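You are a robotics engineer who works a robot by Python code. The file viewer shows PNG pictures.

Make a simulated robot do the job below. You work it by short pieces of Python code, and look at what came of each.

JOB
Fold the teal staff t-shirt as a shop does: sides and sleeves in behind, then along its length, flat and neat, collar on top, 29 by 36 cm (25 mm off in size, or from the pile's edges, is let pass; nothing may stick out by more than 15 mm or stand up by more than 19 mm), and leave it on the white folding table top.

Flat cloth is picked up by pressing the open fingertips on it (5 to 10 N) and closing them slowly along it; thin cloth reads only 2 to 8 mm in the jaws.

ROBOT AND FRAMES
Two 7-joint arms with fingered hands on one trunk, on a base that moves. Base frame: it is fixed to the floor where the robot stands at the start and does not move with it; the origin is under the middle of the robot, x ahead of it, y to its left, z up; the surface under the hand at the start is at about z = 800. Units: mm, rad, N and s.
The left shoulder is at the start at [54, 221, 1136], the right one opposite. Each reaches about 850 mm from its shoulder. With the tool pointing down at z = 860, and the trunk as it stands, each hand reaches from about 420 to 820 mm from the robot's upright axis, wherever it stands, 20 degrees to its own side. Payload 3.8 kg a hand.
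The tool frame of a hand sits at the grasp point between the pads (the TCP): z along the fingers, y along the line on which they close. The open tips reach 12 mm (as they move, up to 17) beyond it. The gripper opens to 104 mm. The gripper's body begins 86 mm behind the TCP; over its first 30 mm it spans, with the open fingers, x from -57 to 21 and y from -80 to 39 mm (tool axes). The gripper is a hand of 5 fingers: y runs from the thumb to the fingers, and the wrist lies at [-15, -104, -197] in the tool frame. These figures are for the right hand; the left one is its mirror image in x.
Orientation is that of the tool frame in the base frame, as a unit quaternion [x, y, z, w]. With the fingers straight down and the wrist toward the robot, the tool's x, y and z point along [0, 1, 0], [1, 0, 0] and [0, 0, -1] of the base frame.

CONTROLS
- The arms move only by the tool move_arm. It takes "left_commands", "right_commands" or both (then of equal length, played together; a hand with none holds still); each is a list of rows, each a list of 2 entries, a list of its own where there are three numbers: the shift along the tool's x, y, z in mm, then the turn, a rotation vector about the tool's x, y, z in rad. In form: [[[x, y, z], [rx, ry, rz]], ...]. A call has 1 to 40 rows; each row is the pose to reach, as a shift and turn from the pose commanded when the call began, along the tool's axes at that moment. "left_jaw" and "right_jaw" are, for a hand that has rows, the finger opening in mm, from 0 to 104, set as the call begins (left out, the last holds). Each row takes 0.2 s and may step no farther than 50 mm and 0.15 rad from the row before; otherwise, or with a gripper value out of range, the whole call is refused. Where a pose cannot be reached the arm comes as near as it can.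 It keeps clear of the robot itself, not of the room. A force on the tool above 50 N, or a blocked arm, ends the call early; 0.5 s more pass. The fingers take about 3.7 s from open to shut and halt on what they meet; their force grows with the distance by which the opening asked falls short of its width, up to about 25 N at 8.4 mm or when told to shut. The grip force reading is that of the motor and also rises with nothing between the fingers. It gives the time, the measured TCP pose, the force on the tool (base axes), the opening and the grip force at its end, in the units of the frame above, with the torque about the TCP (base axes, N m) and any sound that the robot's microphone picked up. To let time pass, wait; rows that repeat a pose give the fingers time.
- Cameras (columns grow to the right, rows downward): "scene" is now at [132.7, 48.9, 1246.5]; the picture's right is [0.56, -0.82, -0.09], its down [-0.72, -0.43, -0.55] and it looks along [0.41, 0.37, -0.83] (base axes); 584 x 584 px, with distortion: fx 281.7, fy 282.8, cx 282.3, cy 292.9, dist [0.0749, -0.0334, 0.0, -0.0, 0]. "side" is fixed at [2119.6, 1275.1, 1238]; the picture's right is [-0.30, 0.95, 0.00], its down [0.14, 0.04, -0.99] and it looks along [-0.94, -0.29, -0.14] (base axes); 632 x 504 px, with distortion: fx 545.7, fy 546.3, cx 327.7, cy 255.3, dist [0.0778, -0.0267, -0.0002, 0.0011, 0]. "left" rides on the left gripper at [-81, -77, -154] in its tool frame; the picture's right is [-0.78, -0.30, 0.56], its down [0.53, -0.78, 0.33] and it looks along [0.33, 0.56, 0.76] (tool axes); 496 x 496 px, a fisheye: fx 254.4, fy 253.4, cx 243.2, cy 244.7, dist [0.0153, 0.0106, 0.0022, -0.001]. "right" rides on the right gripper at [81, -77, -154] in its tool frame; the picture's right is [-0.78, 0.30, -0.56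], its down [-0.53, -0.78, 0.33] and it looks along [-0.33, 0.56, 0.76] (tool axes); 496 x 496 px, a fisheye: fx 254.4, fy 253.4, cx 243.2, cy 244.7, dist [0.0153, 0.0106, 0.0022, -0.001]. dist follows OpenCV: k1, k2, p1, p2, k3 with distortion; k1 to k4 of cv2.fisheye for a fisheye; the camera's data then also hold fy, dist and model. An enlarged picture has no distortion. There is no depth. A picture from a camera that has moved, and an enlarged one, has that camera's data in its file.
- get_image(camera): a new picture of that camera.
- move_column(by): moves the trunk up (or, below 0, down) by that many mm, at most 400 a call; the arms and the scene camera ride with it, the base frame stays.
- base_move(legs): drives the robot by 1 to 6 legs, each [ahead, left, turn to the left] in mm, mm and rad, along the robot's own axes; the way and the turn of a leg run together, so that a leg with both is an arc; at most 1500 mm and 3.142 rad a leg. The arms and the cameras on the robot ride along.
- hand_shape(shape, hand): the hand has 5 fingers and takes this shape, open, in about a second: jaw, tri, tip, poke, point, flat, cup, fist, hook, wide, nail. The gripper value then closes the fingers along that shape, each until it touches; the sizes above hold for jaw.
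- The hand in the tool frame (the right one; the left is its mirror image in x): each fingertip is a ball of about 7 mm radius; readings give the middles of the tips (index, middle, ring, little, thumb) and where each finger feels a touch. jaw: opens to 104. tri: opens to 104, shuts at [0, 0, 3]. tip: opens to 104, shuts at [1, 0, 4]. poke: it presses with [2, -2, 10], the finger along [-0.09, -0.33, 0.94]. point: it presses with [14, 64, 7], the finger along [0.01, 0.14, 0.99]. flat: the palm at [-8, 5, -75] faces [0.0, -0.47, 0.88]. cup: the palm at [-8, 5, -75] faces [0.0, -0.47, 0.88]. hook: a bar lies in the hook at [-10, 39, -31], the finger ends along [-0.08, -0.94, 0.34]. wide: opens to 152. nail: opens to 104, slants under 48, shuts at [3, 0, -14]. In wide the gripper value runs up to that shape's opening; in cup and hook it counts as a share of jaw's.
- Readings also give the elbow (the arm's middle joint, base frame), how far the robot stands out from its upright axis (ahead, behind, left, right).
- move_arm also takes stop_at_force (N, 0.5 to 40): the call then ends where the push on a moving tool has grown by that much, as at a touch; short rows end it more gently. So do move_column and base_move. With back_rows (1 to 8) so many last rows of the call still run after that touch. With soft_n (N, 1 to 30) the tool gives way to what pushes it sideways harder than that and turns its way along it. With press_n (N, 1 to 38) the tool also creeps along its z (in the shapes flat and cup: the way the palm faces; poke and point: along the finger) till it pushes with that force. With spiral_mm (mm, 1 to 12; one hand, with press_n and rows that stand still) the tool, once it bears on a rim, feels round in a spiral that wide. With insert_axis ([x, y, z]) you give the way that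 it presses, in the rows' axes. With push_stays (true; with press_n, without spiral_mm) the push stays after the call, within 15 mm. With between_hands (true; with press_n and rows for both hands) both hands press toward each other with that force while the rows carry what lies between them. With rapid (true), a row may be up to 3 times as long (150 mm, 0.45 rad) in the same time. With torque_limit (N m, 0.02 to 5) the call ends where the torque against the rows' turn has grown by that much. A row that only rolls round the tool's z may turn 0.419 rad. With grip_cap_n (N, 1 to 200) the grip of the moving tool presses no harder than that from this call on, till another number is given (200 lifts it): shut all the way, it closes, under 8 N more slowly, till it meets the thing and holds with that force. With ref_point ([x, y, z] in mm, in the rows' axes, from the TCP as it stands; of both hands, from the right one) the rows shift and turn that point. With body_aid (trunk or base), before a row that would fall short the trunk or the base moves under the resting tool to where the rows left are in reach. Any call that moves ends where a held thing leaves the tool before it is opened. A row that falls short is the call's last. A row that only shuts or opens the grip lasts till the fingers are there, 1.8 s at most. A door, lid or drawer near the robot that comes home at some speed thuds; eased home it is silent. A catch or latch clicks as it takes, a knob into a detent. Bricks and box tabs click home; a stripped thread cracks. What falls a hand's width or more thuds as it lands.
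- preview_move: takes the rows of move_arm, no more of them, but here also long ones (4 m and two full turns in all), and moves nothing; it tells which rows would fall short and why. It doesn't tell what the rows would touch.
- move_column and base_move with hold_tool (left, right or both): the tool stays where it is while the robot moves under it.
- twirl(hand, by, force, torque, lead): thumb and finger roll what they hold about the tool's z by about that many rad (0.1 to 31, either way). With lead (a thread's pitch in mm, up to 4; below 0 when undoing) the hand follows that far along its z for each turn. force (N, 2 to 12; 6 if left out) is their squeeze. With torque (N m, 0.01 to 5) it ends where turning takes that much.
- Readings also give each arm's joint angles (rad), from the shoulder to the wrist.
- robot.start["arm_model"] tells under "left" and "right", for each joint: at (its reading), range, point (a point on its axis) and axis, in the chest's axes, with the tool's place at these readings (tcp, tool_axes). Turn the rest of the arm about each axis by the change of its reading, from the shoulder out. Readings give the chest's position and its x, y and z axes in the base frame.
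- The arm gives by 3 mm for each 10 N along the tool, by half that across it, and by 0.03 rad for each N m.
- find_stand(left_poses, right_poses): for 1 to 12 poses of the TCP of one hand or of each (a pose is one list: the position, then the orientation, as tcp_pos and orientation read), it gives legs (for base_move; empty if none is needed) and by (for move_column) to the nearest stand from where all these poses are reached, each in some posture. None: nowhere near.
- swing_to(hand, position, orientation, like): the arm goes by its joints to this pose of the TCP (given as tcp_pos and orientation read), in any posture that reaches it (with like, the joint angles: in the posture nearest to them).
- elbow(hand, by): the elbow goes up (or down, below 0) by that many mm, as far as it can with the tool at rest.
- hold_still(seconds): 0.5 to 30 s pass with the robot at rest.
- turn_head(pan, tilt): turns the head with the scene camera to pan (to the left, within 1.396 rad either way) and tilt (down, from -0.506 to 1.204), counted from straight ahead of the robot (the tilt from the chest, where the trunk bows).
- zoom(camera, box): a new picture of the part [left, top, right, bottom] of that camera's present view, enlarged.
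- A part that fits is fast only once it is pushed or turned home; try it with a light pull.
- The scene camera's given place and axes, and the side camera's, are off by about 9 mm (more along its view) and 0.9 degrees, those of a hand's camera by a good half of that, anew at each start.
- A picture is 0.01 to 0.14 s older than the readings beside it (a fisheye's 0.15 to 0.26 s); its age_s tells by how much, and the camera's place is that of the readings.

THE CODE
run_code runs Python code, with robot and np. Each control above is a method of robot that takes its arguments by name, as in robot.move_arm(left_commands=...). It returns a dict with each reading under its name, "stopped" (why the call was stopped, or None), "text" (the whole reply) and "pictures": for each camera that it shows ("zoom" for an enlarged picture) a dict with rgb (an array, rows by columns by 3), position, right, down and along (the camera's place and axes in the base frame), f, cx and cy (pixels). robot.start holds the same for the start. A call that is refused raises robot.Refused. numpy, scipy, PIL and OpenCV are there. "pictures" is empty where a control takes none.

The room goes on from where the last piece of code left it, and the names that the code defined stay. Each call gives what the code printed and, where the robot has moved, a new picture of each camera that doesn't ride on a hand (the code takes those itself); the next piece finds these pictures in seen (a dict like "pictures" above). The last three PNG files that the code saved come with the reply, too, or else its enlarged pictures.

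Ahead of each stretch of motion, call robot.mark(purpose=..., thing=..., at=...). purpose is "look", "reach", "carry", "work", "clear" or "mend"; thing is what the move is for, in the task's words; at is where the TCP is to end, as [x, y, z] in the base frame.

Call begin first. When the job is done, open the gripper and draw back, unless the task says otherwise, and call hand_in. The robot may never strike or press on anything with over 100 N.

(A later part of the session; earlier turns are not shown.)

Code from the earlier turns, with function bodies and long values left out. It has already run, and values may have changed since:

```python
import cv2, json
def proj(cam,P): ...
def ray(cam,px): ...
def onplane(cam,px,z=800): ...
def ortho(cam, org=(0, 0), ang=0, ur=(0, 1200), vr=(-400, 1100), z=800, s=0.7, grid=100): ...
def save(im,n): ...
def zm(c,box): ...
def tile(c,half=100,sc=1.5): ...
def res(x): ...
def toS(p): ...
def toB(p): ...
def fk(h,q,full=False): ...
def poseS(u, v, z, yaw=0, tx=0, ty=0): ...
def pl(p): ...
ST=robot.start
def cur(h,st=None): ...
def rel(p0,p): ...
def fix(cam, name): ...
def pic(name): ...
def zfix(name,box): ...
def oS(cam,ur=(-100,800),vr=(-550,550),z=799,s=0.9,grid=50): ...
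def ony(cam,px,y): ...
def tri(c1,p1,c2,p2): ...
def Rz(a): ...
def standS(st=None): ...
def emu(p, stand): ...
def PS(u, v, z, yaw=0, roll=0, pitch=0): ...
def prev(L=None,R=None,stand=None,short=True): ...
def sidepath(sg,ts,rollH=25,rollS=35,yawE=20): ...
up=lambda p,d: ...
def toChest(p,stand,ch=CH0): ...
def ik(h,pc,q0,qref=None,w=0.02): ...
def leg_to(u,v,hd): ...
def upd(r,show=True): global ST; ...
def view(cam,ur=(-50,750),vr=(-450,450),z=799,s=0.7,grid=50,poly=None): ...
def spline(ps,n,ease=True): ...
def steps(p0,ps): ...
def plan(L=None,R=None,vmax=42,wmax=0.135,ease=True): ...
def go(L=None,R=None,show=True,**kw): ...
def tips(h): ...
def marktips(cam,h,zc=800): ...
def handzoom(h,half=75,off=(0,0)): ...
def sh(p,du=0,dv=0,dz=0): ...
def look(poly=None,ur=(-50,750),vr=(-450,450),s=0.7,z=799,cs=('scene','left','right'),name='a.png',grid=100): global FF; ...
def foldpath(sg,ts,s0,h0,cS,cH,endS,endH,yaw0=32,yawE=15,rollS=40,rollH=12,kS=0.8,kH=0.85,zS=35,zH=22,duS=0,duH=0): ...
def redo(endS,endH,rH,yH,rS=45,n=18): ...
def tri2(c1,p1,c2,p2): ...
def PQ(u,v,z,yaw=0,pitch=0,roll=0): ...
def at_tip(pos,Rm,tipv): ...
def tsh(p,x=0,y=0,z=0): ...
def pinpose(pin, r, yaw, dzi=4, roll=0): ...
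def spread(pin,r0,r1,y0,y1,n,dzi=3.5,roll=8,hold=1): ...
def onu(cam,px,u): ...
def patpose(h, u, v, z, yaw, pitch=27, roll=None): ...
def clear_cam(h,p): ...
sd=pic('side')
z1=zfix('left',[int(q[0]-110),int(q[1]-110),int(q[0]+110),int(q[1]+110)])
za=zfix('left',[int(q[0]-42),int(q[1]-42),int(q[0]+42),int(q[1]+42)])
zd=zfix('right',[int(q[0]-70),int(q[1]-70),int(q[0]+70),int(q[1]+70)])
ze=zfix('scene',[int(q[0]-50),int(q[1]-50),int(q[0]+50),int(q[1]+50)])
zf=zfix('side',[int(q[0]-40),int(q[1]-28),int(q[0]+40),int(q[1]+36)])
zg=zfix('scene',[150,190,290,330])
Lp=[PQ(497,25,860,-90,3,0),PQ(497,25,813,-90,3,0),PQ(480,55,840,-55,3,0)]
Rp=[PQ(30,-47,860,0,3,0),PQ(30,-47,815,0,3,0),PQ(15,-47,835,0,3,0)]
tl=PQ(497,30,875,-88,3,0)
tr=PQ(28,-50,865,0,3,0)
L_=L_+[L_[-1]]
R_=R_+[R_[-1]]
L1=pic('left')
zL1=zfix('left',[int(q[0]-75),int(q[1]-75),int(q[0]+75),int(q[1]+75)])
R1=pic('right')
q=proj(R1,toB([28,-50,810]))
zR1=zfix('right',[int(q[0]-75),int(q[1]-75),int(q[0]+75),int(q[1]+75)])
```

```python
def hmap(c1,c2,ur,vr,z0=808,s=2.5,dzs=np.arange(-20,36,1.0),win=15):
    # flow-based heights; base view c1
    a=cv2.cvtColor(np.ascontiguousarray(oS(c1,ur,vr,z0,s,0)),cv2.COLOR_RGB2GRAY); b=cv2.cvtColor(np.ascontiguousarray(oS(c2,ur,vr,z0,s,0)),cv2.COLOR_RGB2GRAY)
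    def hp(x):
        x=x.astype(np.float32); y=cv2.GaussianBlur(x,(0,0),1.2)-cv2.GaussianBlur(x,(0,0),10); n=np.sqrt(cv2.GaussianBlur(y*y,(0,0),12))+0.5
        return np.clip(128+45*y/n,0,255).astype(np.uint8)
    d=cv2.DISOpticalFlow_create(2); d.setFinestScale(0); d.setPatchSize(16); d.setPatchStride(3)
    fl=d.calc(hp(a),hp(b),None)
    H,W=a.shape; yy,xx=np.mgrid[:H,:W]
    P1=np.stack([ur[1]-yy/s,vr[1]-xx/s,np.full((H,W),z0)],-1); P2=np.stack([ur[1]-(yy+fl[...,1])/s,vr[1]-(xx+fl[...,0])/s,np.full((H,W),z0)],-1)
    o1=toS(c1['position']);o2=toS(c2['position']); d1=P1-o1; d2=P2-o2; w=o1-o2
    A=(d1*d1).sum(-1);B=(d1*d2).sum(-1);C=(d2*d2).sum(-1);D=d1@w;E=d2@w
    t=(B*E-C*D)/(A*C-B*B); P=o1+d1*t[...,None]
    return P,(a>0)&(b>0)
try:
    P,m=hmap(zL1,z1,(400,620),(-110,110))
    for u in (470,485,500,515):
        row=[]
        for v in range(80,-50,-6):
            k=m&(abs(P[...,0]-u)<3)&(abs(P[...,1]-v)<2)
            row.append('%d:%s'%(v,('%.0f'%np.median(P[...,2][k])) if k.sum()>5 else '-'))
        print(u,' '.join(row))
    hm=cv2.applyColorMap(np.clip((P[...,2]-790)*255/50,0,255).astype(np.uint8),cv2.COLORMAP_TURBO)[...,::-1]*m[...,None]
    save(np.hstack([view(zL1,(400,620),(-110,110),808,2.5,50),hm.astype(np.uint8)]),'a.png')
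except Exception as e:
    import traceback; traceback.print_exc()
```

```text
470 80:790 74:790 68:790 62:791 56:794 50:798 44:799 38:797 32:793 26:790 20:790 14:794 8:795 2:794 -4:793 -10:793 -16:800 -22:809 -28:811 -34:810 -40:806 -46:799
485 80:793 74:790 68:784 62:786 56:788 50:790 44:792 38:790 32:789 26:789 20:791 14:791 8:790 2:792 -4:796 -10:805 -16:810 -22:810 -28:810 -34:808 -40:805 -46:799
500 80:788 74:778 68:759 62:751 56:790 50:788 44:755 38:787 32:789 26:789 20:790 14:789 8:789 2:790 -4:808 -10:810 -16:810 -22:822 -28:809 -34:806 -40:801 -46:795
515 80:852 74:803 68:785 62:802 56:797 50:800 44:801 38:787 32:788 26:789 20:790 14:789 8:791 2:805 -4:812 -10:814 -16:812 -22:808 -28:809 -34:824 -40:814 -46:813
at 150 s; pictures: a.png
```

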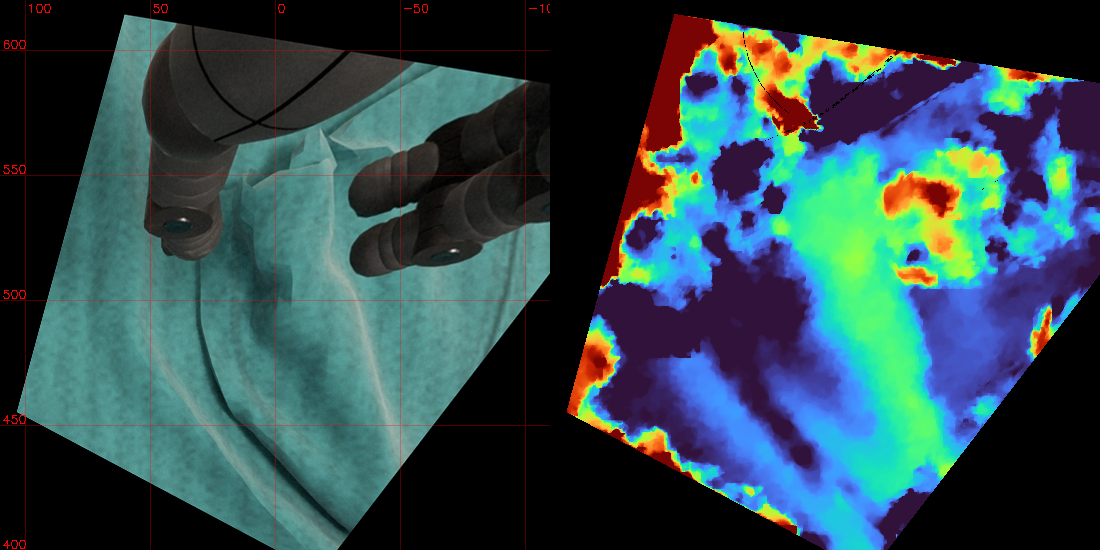

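```python
yl=-100
d=np.array([np.cos(np.radians(yl)),np.sin(np.radians(yl))])
fe=np.array([525.,-3.])   # where the fingers end
c=fe-25.4*d
pl=PQ(c[0],c[1],817.5,yl,4,0); print(c)
pl0=PQ(c[0]-27*d[0],c[1]-27*d[1],820,yl,2,0)
pr=PQ(29,-52,820,0,4.5,4)
L1_,_=plan(L=[up(pl0,22),pl0],vmax=25)
L_=L1_+spline([pl0,pl],4)
R_=spline([cur('right'),pr],len(L_))
print(len(L_),prev(L_,R_))
robot.mark(purpose='reach',thing='cuff and hem corner of the right flap of the teal t-shirt',at=[float(x) for x in pl[0]])
go(L_+[L_[-1]],R_+[R_[-1]])
print(tips('left').round(1)); print(tips('right').round(1))
zL=handzoom('left',60); zR=handzoom('right',60)
save(np.hstack([marktips(zL,'left',801),marktips(zR,'right',801)]),'a.png')
q=proj(sd,toB([535,5,815])); zc=zfix('side',[int(q[0]-30),int(q[1]-28),int(q[0]+30),int(q[1]+20)]); save(zc['rgb'],'b.png')
```

```text
[529.41  22.01]
8 every row is in reach
t 151.8 stopped None stand [-209.9  107.2  -72.8]
left [530.3  21.9 816.7] F [-0.1, 0.2, 0.4] w 36.0 g 0.0 q [ 0.02  1.87 -1.    1.08  0.33  1.03  1.12]
right [ 29.8 -52.5 820.3] F [-0.1, 0.1, -0.8] w 34.6 g 0.0 q [ 1.3   0.16 -1.75  2.17 -2.64  1.14 -2.28]
[[517.2  -1.9 814.7]
 [534.4  -4.9 814.4]
 [556.   27.9 870.6]
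 [568.2  28.6 877.7]
 [534.2  46.5 811.6]]
[[ 54.6 -46.5 817.8]
 [ 54.5 -64.  819.4]
 [ 55.4 -79.6 824.2]
 [ 56.4 -93.7 837.5]
 [  4.3 -52.6 815.5]]
at 152 s; pictures: scene, side, a.png, b.png
```

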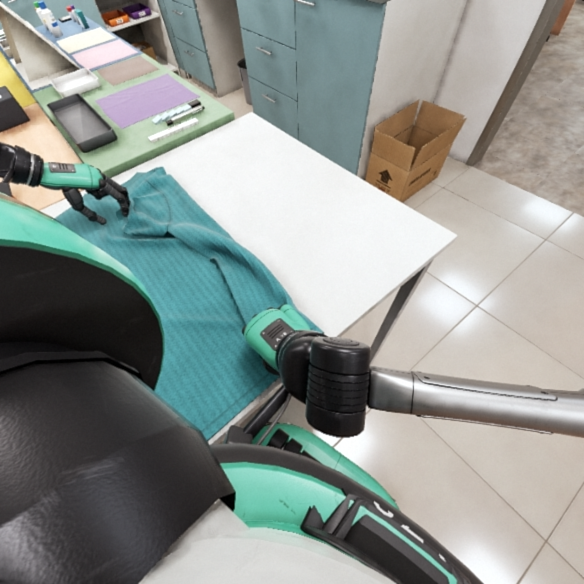

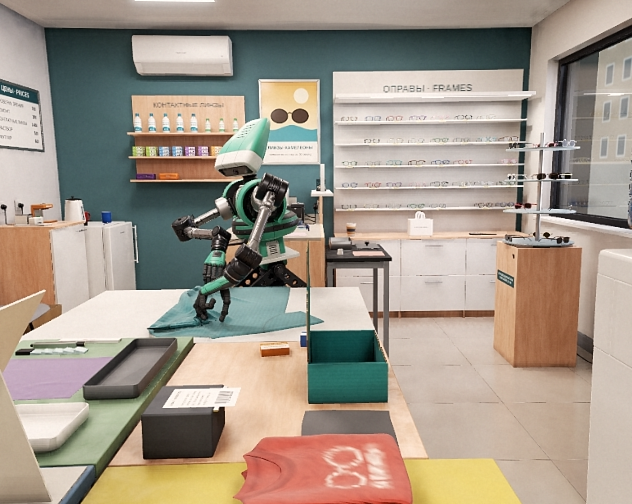

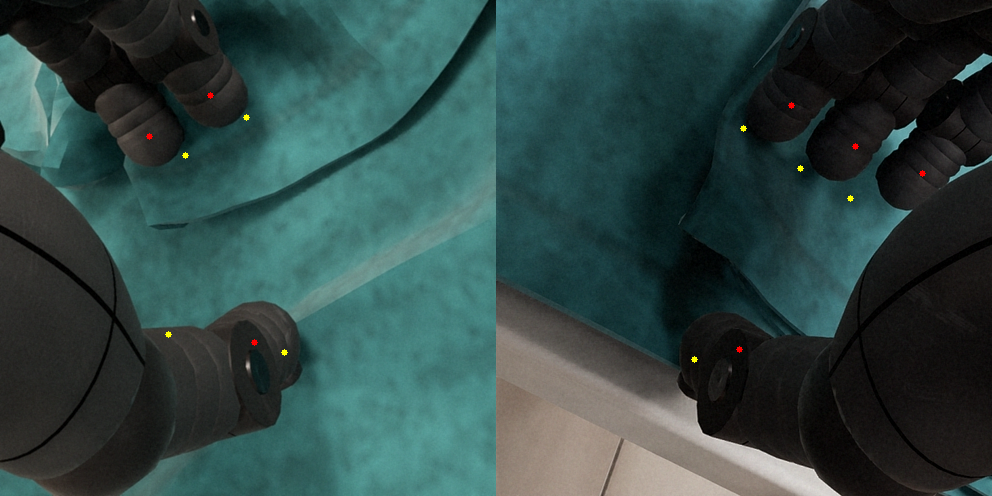

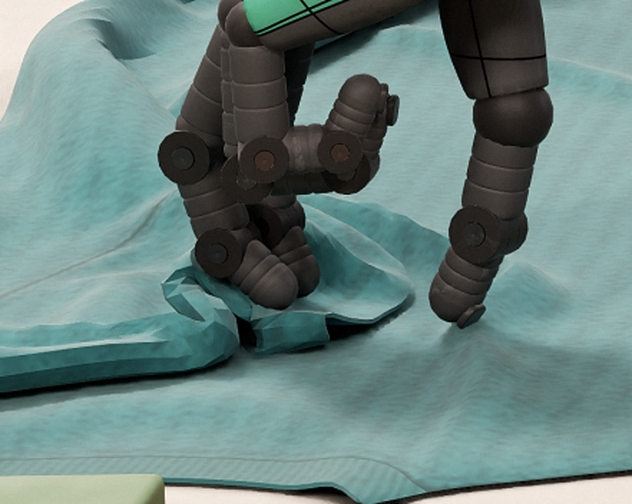

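```python
fe=np.array([524.5,-6.]); c=fe-18.4*d
pl=PQ(c[0],c[1],816,yl,5.5,0)
pr=PQ(31.5,-52,819,0,5,4)
L_=spline([cur('left'),pl],3); R_=spline([cur('right'),pr],3)
go(L_,R_,left_jaw=22,right_jaw=30,show=False)
r=go([cur('left')]*5,[cur('right')]*5,press_n=2.5)
print(r['text'])
print(tips('left').round(1)); print(tips('right').round(1))
zL=handzoom('left',60); zR=handzoom('right',60)
save(np.hstack([marktips(zL,'left',801),marktips(zR,'right',801)]),'a.png')
q=proj(sd,toB([535,5,815])); zc=zfix('side',[int(q[0]-30),int(q[1]-28),int(q[0]+30),int(q[1]+20)])
q=proj(sd,toB([25,-50,812])); zc2=zfix('side',[int(q[0]-25),int(q[1]-22),int(q[0]+25),int(q[1]+18)])
save(np.hstack([zc['rgb'],zc2['rgb']]),'b.png')
```

```text
> stopped in row 3 (left hand): the held thing left the tool; the commanded pose is now the measured one
t 154.6 stopped None stand [-209.9  107.2  -72.8]
left [527.2  11.5 812. ] F [0.1, 0.3, 0.8] w 21.7 g 0.0 q [ 0.02  1.84 -0.97  1.08  0.32  1.03  1.12]
right [ 31.4 -51.9 815.6] F [-0.5, 0.4, 2.7] w 17.1 g 0.8 q [ 1.29  0.15 -1.76  2.16 -2.66  1.14 -2.27]
  > left_mean force: [0.01, 0.24, 0.39]
  > right_mean force: [-0.12, 0.47, 1.15]
time: 154.6
left_tcp_pos: [695.7, 456.9, 812.0]
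left_orientation: [0.996, 0.077, 0.002, 0.048]
left_force: [0.1, 0.3, 0.8]
left_mean force: [0.01, 0.24, 0.39]
left_moment: [-0.02, 0.01, 0.0]
left_gripper_width: 21.7
left_finger_force: 0.0
left_shape: tri
left_fingertips: [[-8.3, 17.8, 4.0], [8.5, 17.4, 4.5], [25.4, -7.3, -55.8], [36.2, -7.7, -61.3], [-0.5, -19.4, 2.7]]
left_joint angles: [0.019, 1.841, -0.974, 1.075, 0.319, 1.03, 1.121]
left_elbow: [425.1, 547.9, 1186.9]
right_tcp_pos: [247.0, 236.8, 815.6]
right_orientation: [0.584, 0.81, 0.013, 0.053]
right_force: [-0.5, 0.4, 2.7]
right_mean force: [-0.12, 0.47, 1.15]
right_moment: [-0.04, -0.03, -0.03]
right_gripper_width: 17.1
right_finger_force: 0.8
right_shape: jaw
right_fingertips: [[6.0, 16.6, 3.0], [-11.2, 17.7, 4.0], [-26.5, 10.7, 0.0], [-42.9, 12.6, -12.4], [-0.5, -14.7, 2.7]]
right_joint angles: [1.29, 0.154, -1.763, 2.159, -2.655, 1.145, -2.274]
right_elbow: [-41.0, -82.1, 1007.1]
left joints allow a turn about the tool's z of: [0.349, -4.189]
right joints allow a turn about the tool's z of: [0.175, -0.698]
trunk travel left (down, up): [-215.0, 242.0]
robot x, y, heading: [-32.8, 309.4, -0.942]
stands out: [400.0, 370.0, 800.0, 360.0]
chest position: [-25.9, 302.8, 1141.6]
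chest axes: [[0.5768, -0.8024, -0.1532], [0.812, 0.5836, 0.0], [0.0894, -0.1244, 0.9882]]
head pan, tilt: [0.602, 0.862]
[[515.8  -4.9 809.8]
 [532.4  -7.4 809.2]
 [554.6  19.5 866.8]
 [565.4  18.5 872.2]
 [530.   30.4 807.5]]
[[ 48.3 -46.2 813.6]
 [ 49.3 -63.4 813.9]
 [ 41.8 -78.4 818.4]
 [ 42.5 -93.9 832. ]
 [ 17.  -52.5 811.7]]
at 155 s; pictures: scene, side, a.png, b.png
```

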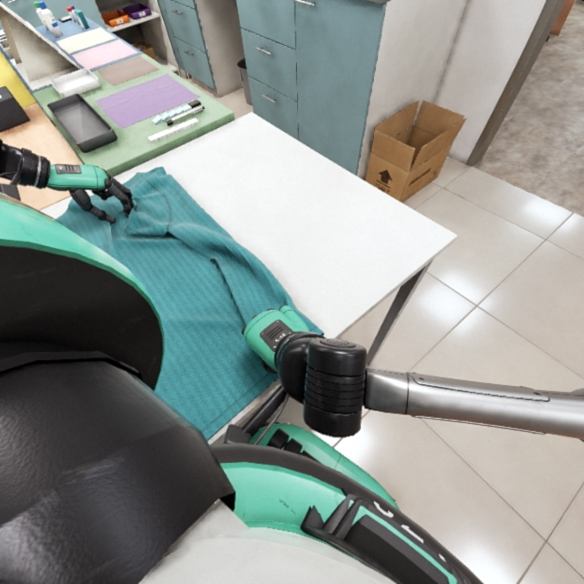

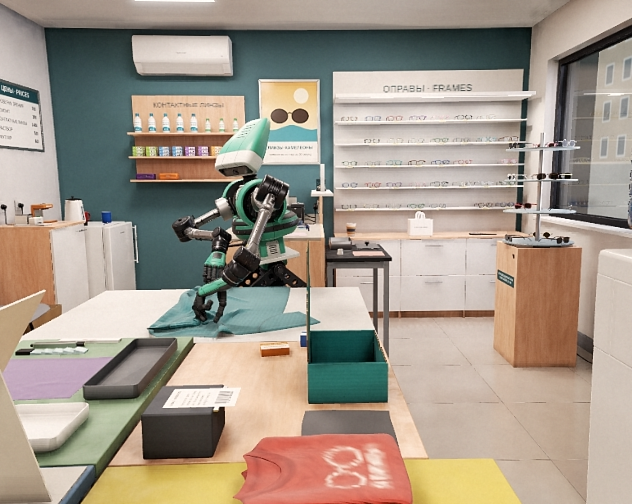

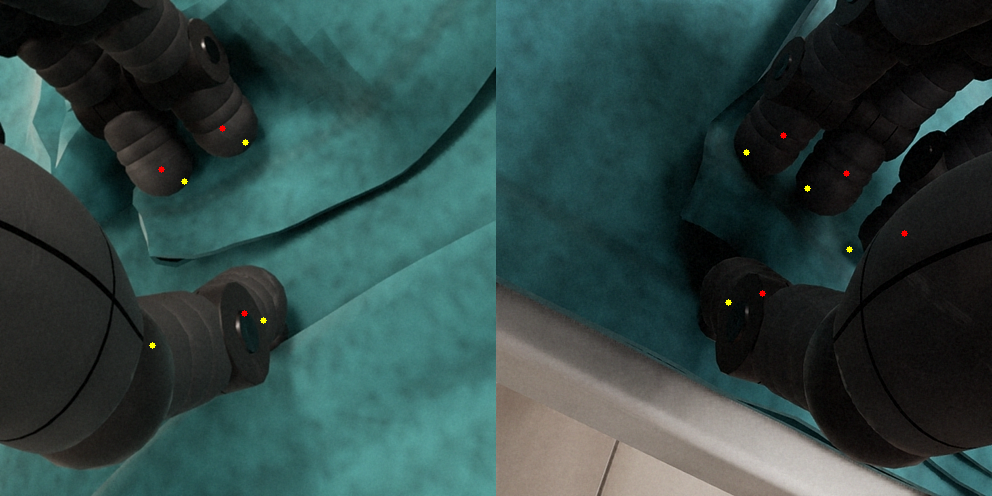

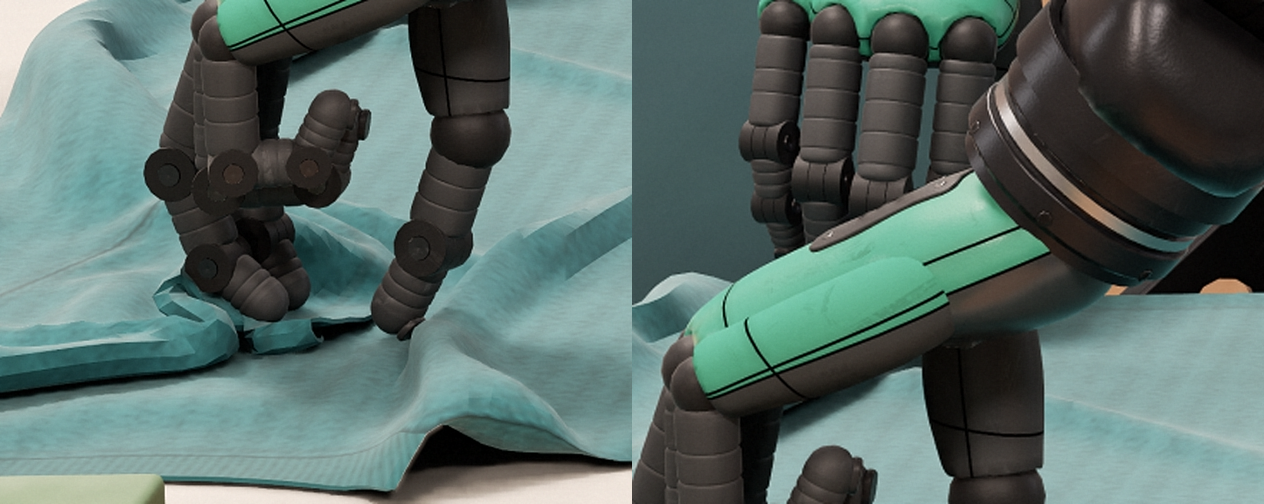

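```python
look(s=0.7)
q=proj(sd,toB([520,60,810])); zc=zfix('side',[int(q[0]-95),int(q[1]-80),int(q[0]+95),int(q[1]+40)]); save(zc['rgb'],'b.png')
save(np.hstack([FF['left']['rgb'],FF['right']['rgb']]),'c.png')
```

```text
at 155 s; pictures: a.png, b.png, c.png
```

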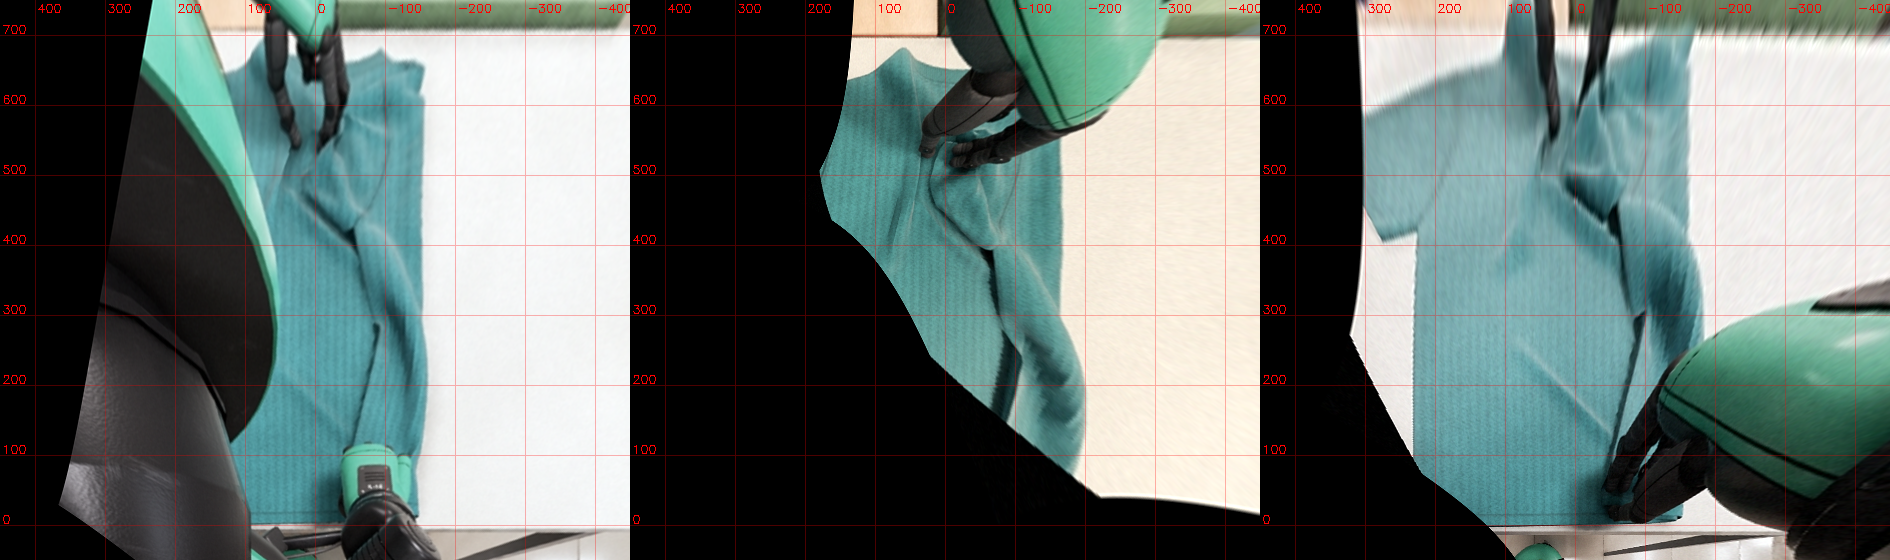

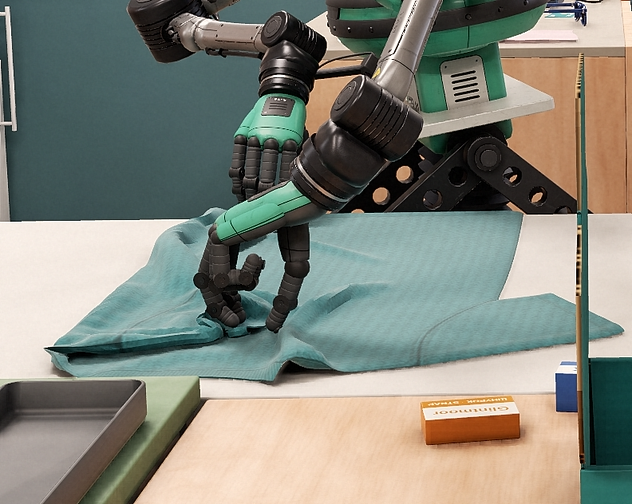

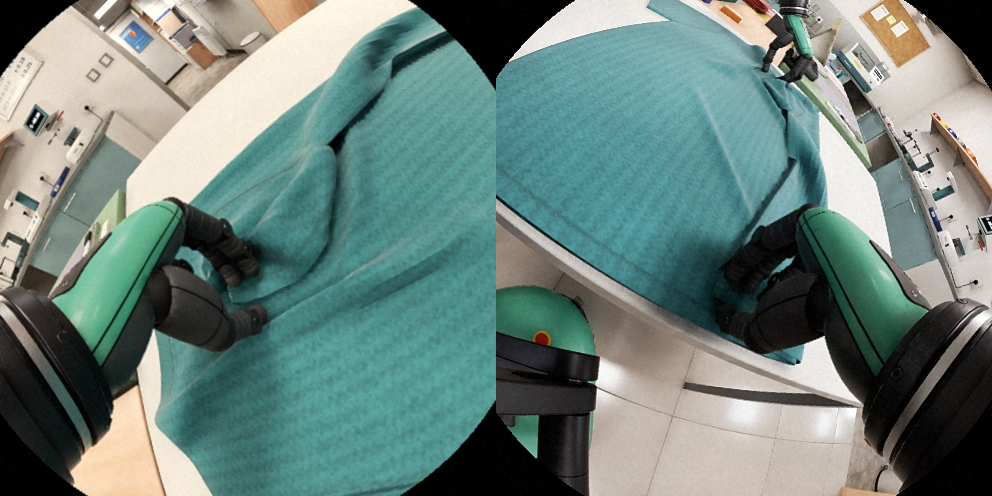

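```python
c0=toS(cur('left')[0]); 
pl=PQ(c0[0]+9*d[0],c0[1]+9*d[1],811.8,yl,3.5,0)
pr=sh(cur('right'),8,0,0.3)
L_=spline([cur('left'),pl],4,False); R_=spline([cur('right'),pr],3,False)
L_=L_+[L_[-1]]*3; R_=R_+[R_[-1]]*4
robot.mark(purpose='work',thing='cuff and hem corner of the right flap of the teal t-shirt',at=[float(x) for x in pl[0]])
r=go(L_,R_,left_jaw=0,right_jaw=0)
print(tips('left').round(1)); print(tips('right').round(1))
zL=handzoom('left',60); zR=handzoom('right',60)
save(np.hstack([zL['rgb'],zR['rgb']]),'a.png')
q=proj(sd,toB([535,5,815])); zc=zfix('side',[int(q[0]-30),int(q[1]-28),int(q[0]+30),int(q[1]+20)])
save(zc['rgb'],'b.png')
```

```text
t 156.5 stopped None stand [-209.9  107.2  -72.8]
left [526.3   2.5 812.2] F [-0.1, 0.1, 0.7] w 0.0 g 25.2 q [-0.    1.86 -0.92  1.1   0.27  0.99  1.16]
right [ 39.  -52.  815.4] F [0.3, 0.3, 2.5] w 6.6 g 25.1 q [ 1.29  0.13 -1.76  2.13 -2.65  1.14 -2.28]
  > left_mean force: [0.22, 0.03, 1.31]
  > right_mean force: [0.36, 0.13, 1.97]
[[515.6   5.4 809.8]
 [535.3  -0.2 807.7]
 [552.7   9.1 870. ]
 [563.2   8.1 876.3]
 [525.2   5.2 809.3]]
[[ 51.  -46.5 812.5]
 [ 49.1 -63.  814.2]
 [ 44.9 -78.7 818.2]
 [ 46.4 -94.3 831.1]
 [ 36.  -49.7 815.2]]
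at 157 s; pictures: scene, side, a.png, b.png
```

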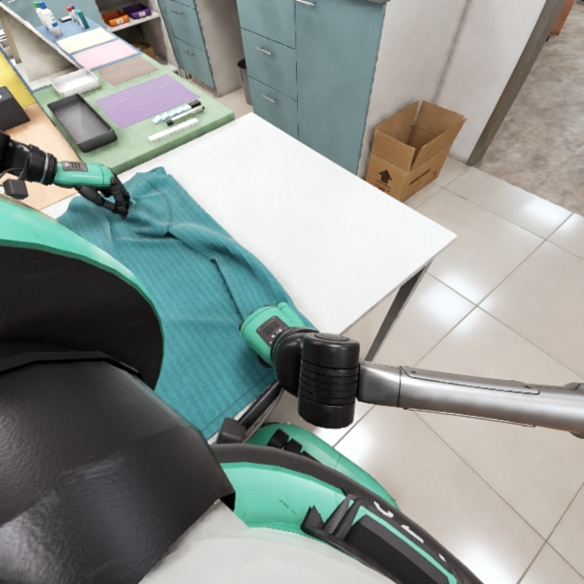

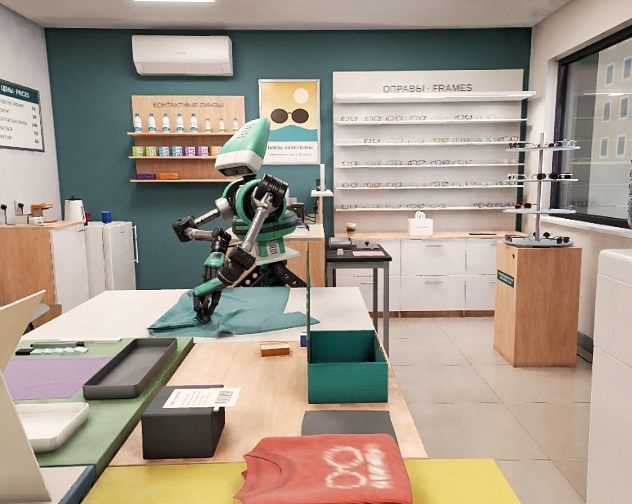

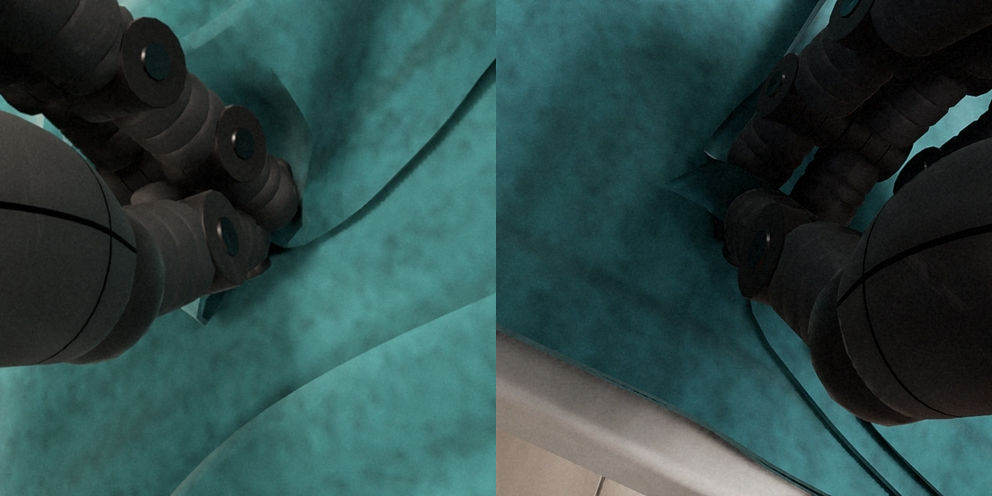

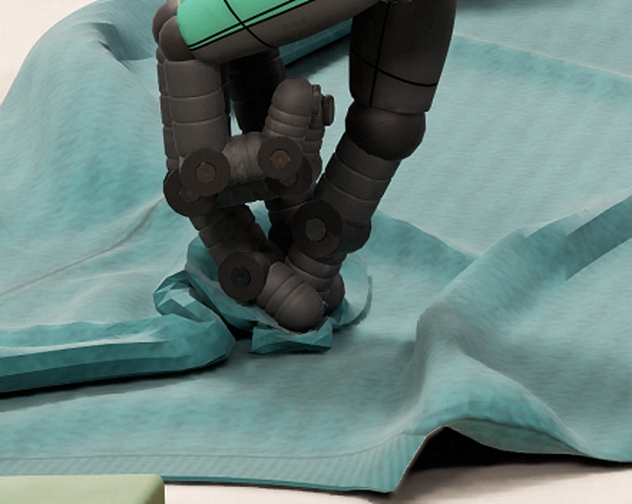

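```python
pl=PQ(524,10,832,-90,0,0); pr=sh(cur('right'),-8,0,16)
L_=spline([cur('left'),up(cur('left'),10),pl],4); R_=spline([cur('right'),up(cur('right'),8),pr],4)
r=go(L_+[L_[-1]],R_+[R_[-1]])
zL=handzoom('left',80); zR=handzoom('right',80)
save(np.hstack([zL['rgb'],zR['rgb']]),'a.png')
q=proj(sd,toB([535,5,815])); zc=zfix('side',[int(q[0]-50),int(q[1]-50),int(q[0]+40),int(q[1]+22)])
save(zc['rgb'],'b.png')
```

```text
t 158.2 stopped None stand [-209.9  107.2  -72.8]
left [524.    9.9 831.5] F [0.2, -0.1, 0.0] w 0.0 g 5.5 q [ 0.03  2.01 -1.03  1.29  0.38  0.82  1.25]
right [ 31.5 -52.3 830.1] F [0.4, 0.2, -1.1] w 5.6 g 25.2 q [ 1.32  0.15 -1.74  2.18 -2.62  1.17 -2.27]
at 159 s; pictures: scene, side, a.png, b.png
```

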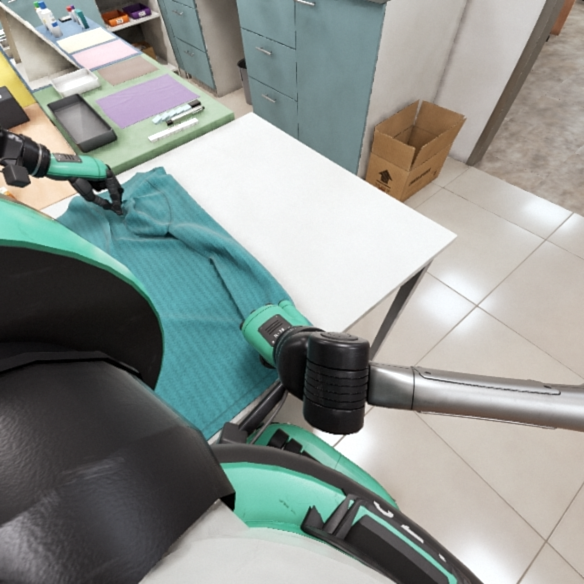

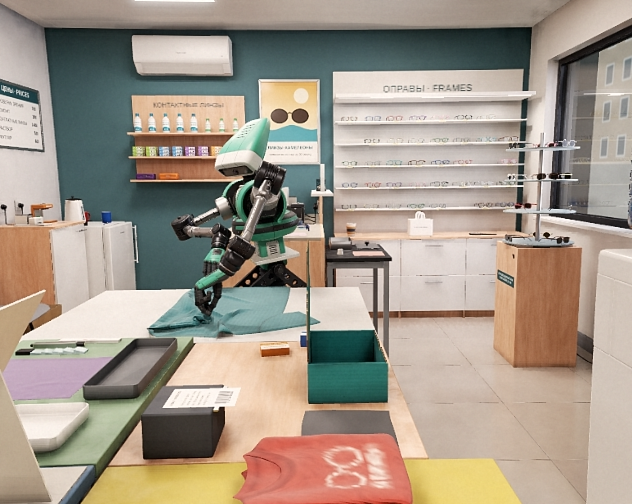

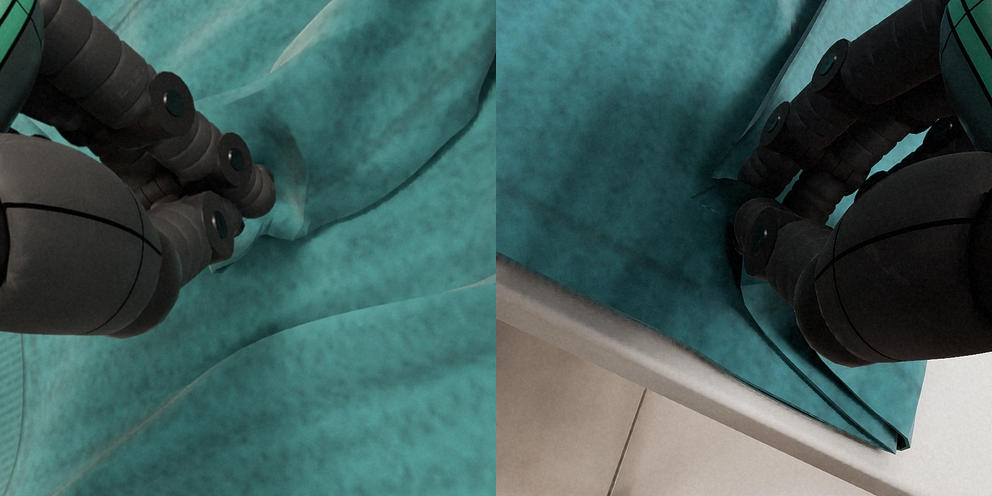

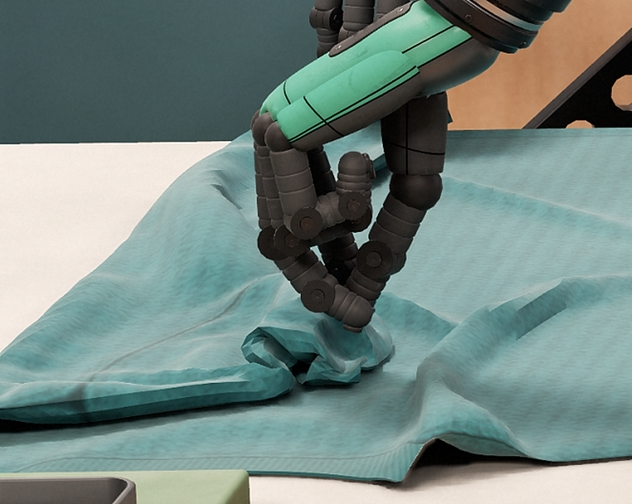

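```python
pl=PQ(520,8,850,-95,3,0)
L_=spline([cur('left'),pl],4)
robot.mark(purpose='mend',thing='cuff of the right sleeve of the teal t-shirt',at=[float(x) for x in pl[0]])
r=go(L_+[L_[-1]]*4,left_jaw=44)
print(tips('left').round(1))
zL=handzoom('left',65,(8,25))
Sc=pic('scene'); q=proj(Sc,toB([520,-5,815])); zb=zfix('scene',[int(q[0]-28),int(q[1]-28),int(q[0]+28),int(q[1]+28)])
save(np.hstack([marktips(zL,'left',803),zb['rgb'][44:540]]),'a.png')
q=proj(sd,toB([535,-5,815])); zc=zfix('side',[int(q[0]-25),int(q[1]-20),int(q[0]+25),int(q[1]+20)])
save(zc['rgb'],'b.png')
save(np.hstack([view(zL,(400,620),(-110,110),806,2.5,50),view(zb,(400,620),(-110,110),806,2.5,50)]),'c.png')
```

```text
t 160.5 stopped None stand [-209.9  107.2  -72.8]
left [519.5   8.1 849.7] F [0.0, 0.0, 0.2] w 42.3 g 0.1 q [ 0.09  2.01 -1.06  1.26  0.38  0.93  1.19]
right [ 31.5 -52.1 830.1] F [0.4, 0.1, -1.0] w 5.6 g 25.3 q [ 1.31  0.15 -1.74  2.18 -2.62  1.17 -2.27]
  > left_mean force: [-0.06, 0.09, 0.21]
  > right_mean force: [0.38, 0.18, -1.08]
[[508.4 -21.2 846.2]
 [525.9 -21.4 847.4]
 [545.5  15.3 904.3]
 [558.6  15.6 910.7]
 [521.6  37.7 845. ]]
at 161 s; pictures: scene, side, a.png, b.png, c.png
```

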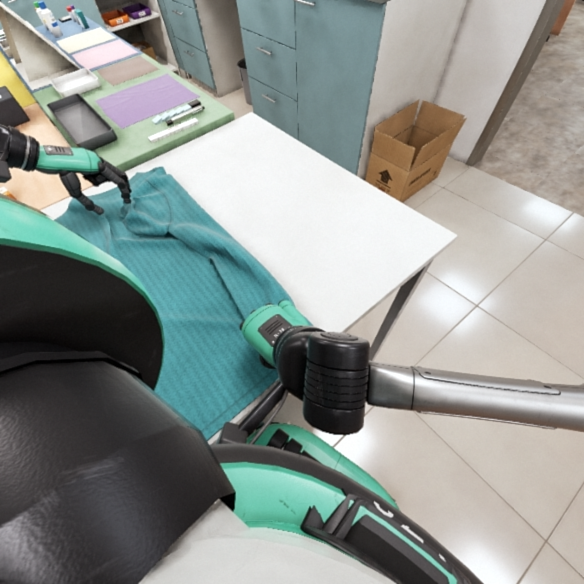

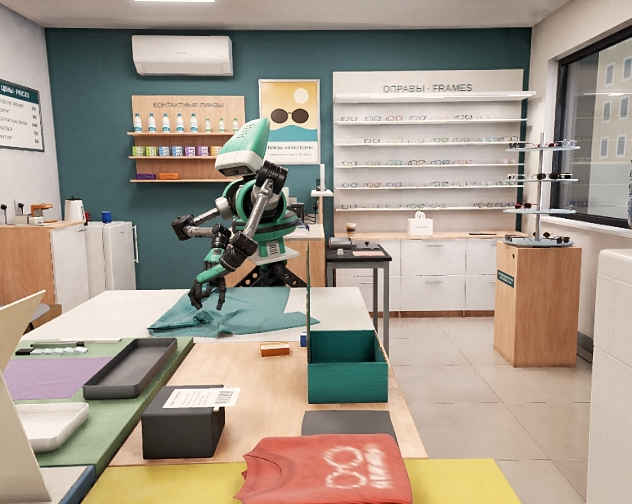

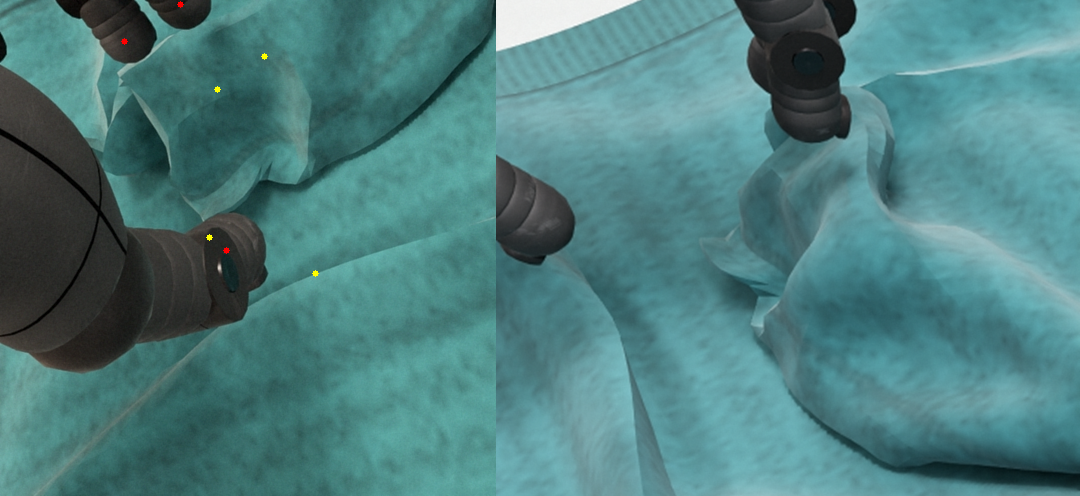

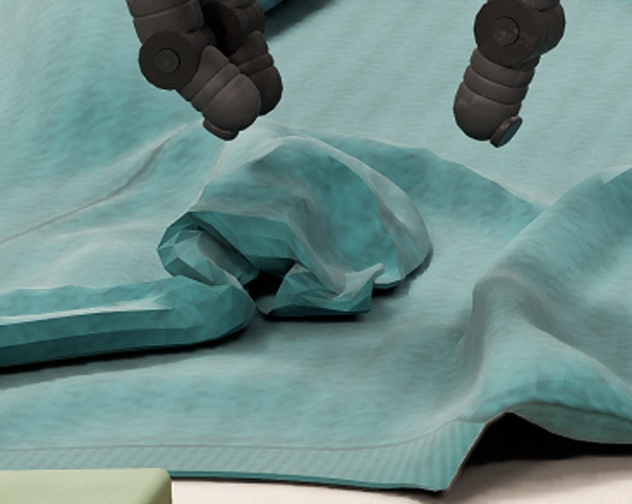

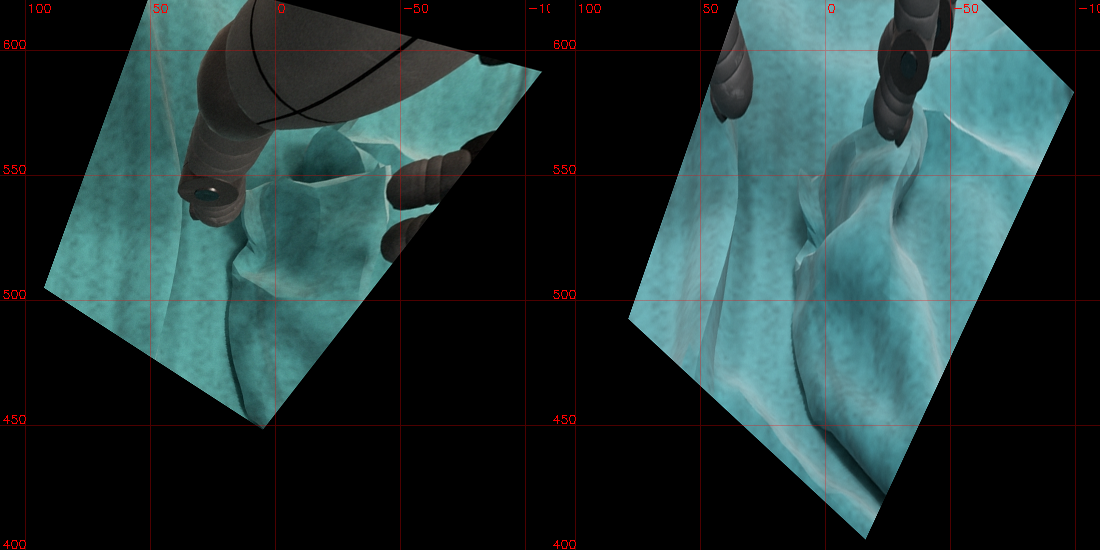

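```python
pl=PQ(521,-19,817.5,-102,0,0)
L_=spline([cur('left'),PQ(520.5,-17,842,-101,1,0),pl],5)
robot.mark(purpose='reach',thing='cuff of the right sleeve of the teal t-shirt',at=[float(x) for x in pl[0]])
go(L_,left_jaw=40,show=False)
r=go([cur('left')]*8,left_jaw=0)
print(tips('left').round(1))
L_=spline([cur('left'),PQ(521,-10,838,-95,-8,0)],3)
r=go(L_+[L_[-1]])
zL=handzoom('left',80); 
q=proj(sd,toB([535,5,815])); zc=zfix('side',[int(q[0]-35),int(q[1]-35),int(q[0]+35),int(q[1]+21)])
save(zL['rgb'],'a.png'); save(zc['rgb'],'b.png')
```

```text
t 165.7 stopped None stand [-209.9  107.2  -72.8]
left [520.9 -18.3 817.8] F [-0.1, 0.0, 0.6] w 0.0 g 25.0 q [-0.11  1.9  -0.78  1.14  0.18  0.94  1.25]
right [ 31.5 -52.1 830.1] F [0.3, 0.3, -1.1] w 5.6 g 25.3 q [ 1.31  0.15 -1.74  2.18 -2.62  1.17 -2.27]
  > left_mean force: [-0.09, -0.02, 0.44]
  > right_mean force: [0.36, 0.22, -1.12]
[[512.2 -17.1 813.5]
 [528.6 -23.3 813.9]
 [546.5 -17.5 882.4]
 [558.  -19.8 888. ]
 [523.3 -10.5 814.2]]
t 166.9 stopped None stand [-209.9  107.2  -72.8]
left [520.9 -10.9 837.7] F [0.0, 0.1, 0.2] w 0.0 g 24.8 q [-0.15  2.05 -0.82  1.26  0.19  0.83  1.4 ]
right [ 31.4 -52.2 830.1] F [0.4, 0.2, -1.1] w 5.6 g 25.3 q [ 1.32  0.15 -1.74  2.18 -2.62  1.17 -2.27]
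at 167 s; pictures: scene, side, a.png, b.png
```

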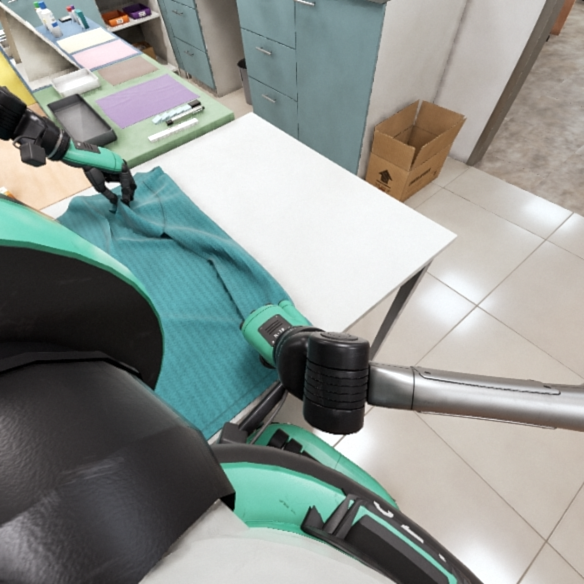

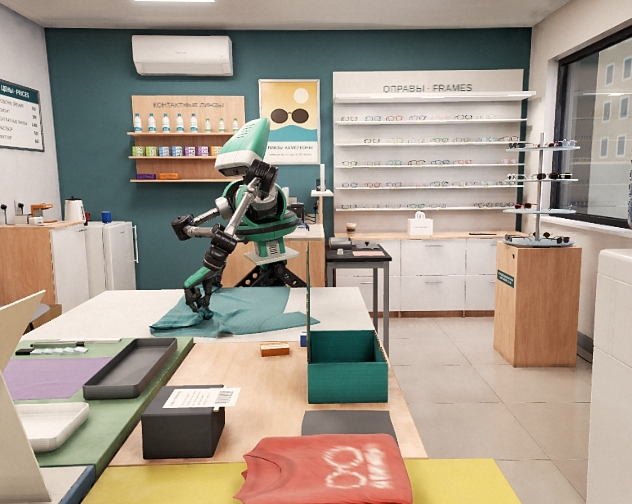

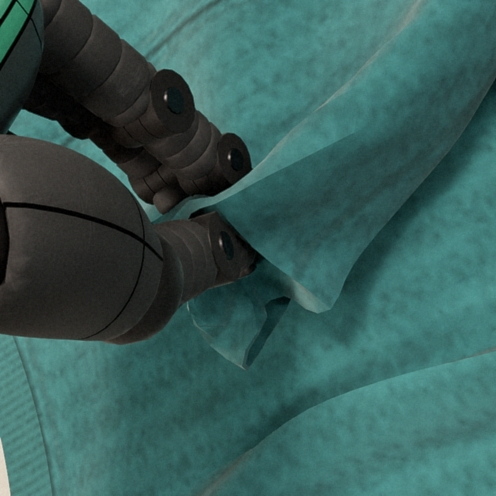

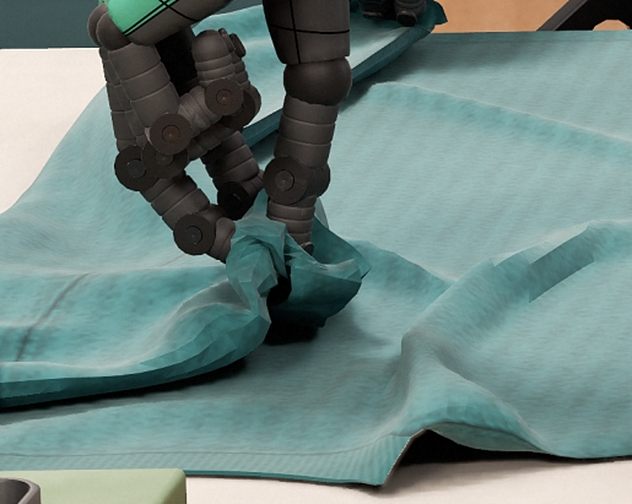

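```python
pl=PQ(516,12,842,-75,-22,0); pr=PQ(19,-49,834,0,5,4)
L_,R_=plan(L=[pl],R=[pr],vmax=8,wmax=0.1)
print(len(L_),prev(L_,R_))
robot.mark(purpose='work',thing='right flap and sleeve of the teal t-shirt',at=[float(x) for x in pl[0]])
go(L_+[L_[-1]],R_+[R_[-1]])
look(ur=(-50,750),vr=(-250,250),s=0.9,z=806,grid=50)
q=proj(sd,toB([480,-40,815])); zc=zfix('side',[int(q[0]-55),int(q[1]-50),int(q[0]+55),int(q[1]+38)])
save(zc['rgb'],'b.png'); save(np.hstack([FF['left']['rgb'],FF['right']['rgb']]),'c.png')
```

```text
6 every row is in reach
t 168.8 stopped None stand [-209.9  107.2  -72.8]
left [516.4  12.  842.4] F [0.2, 0.2, 0.4] w 0.0 g 24.7 q [-0.37  2.26 -0.82  1.37  0.24  0.7   1.81]
right [ 19.2 -48.8 834.3] F [0.5, 0.5, -1.1] w 5.6 g 25.1 q [ 1.32  0.18 -1.74  2.23 -2.62  1.19 -2.26]
at 169 s; pictures: scene, side, a.png, b.png, c.png
```

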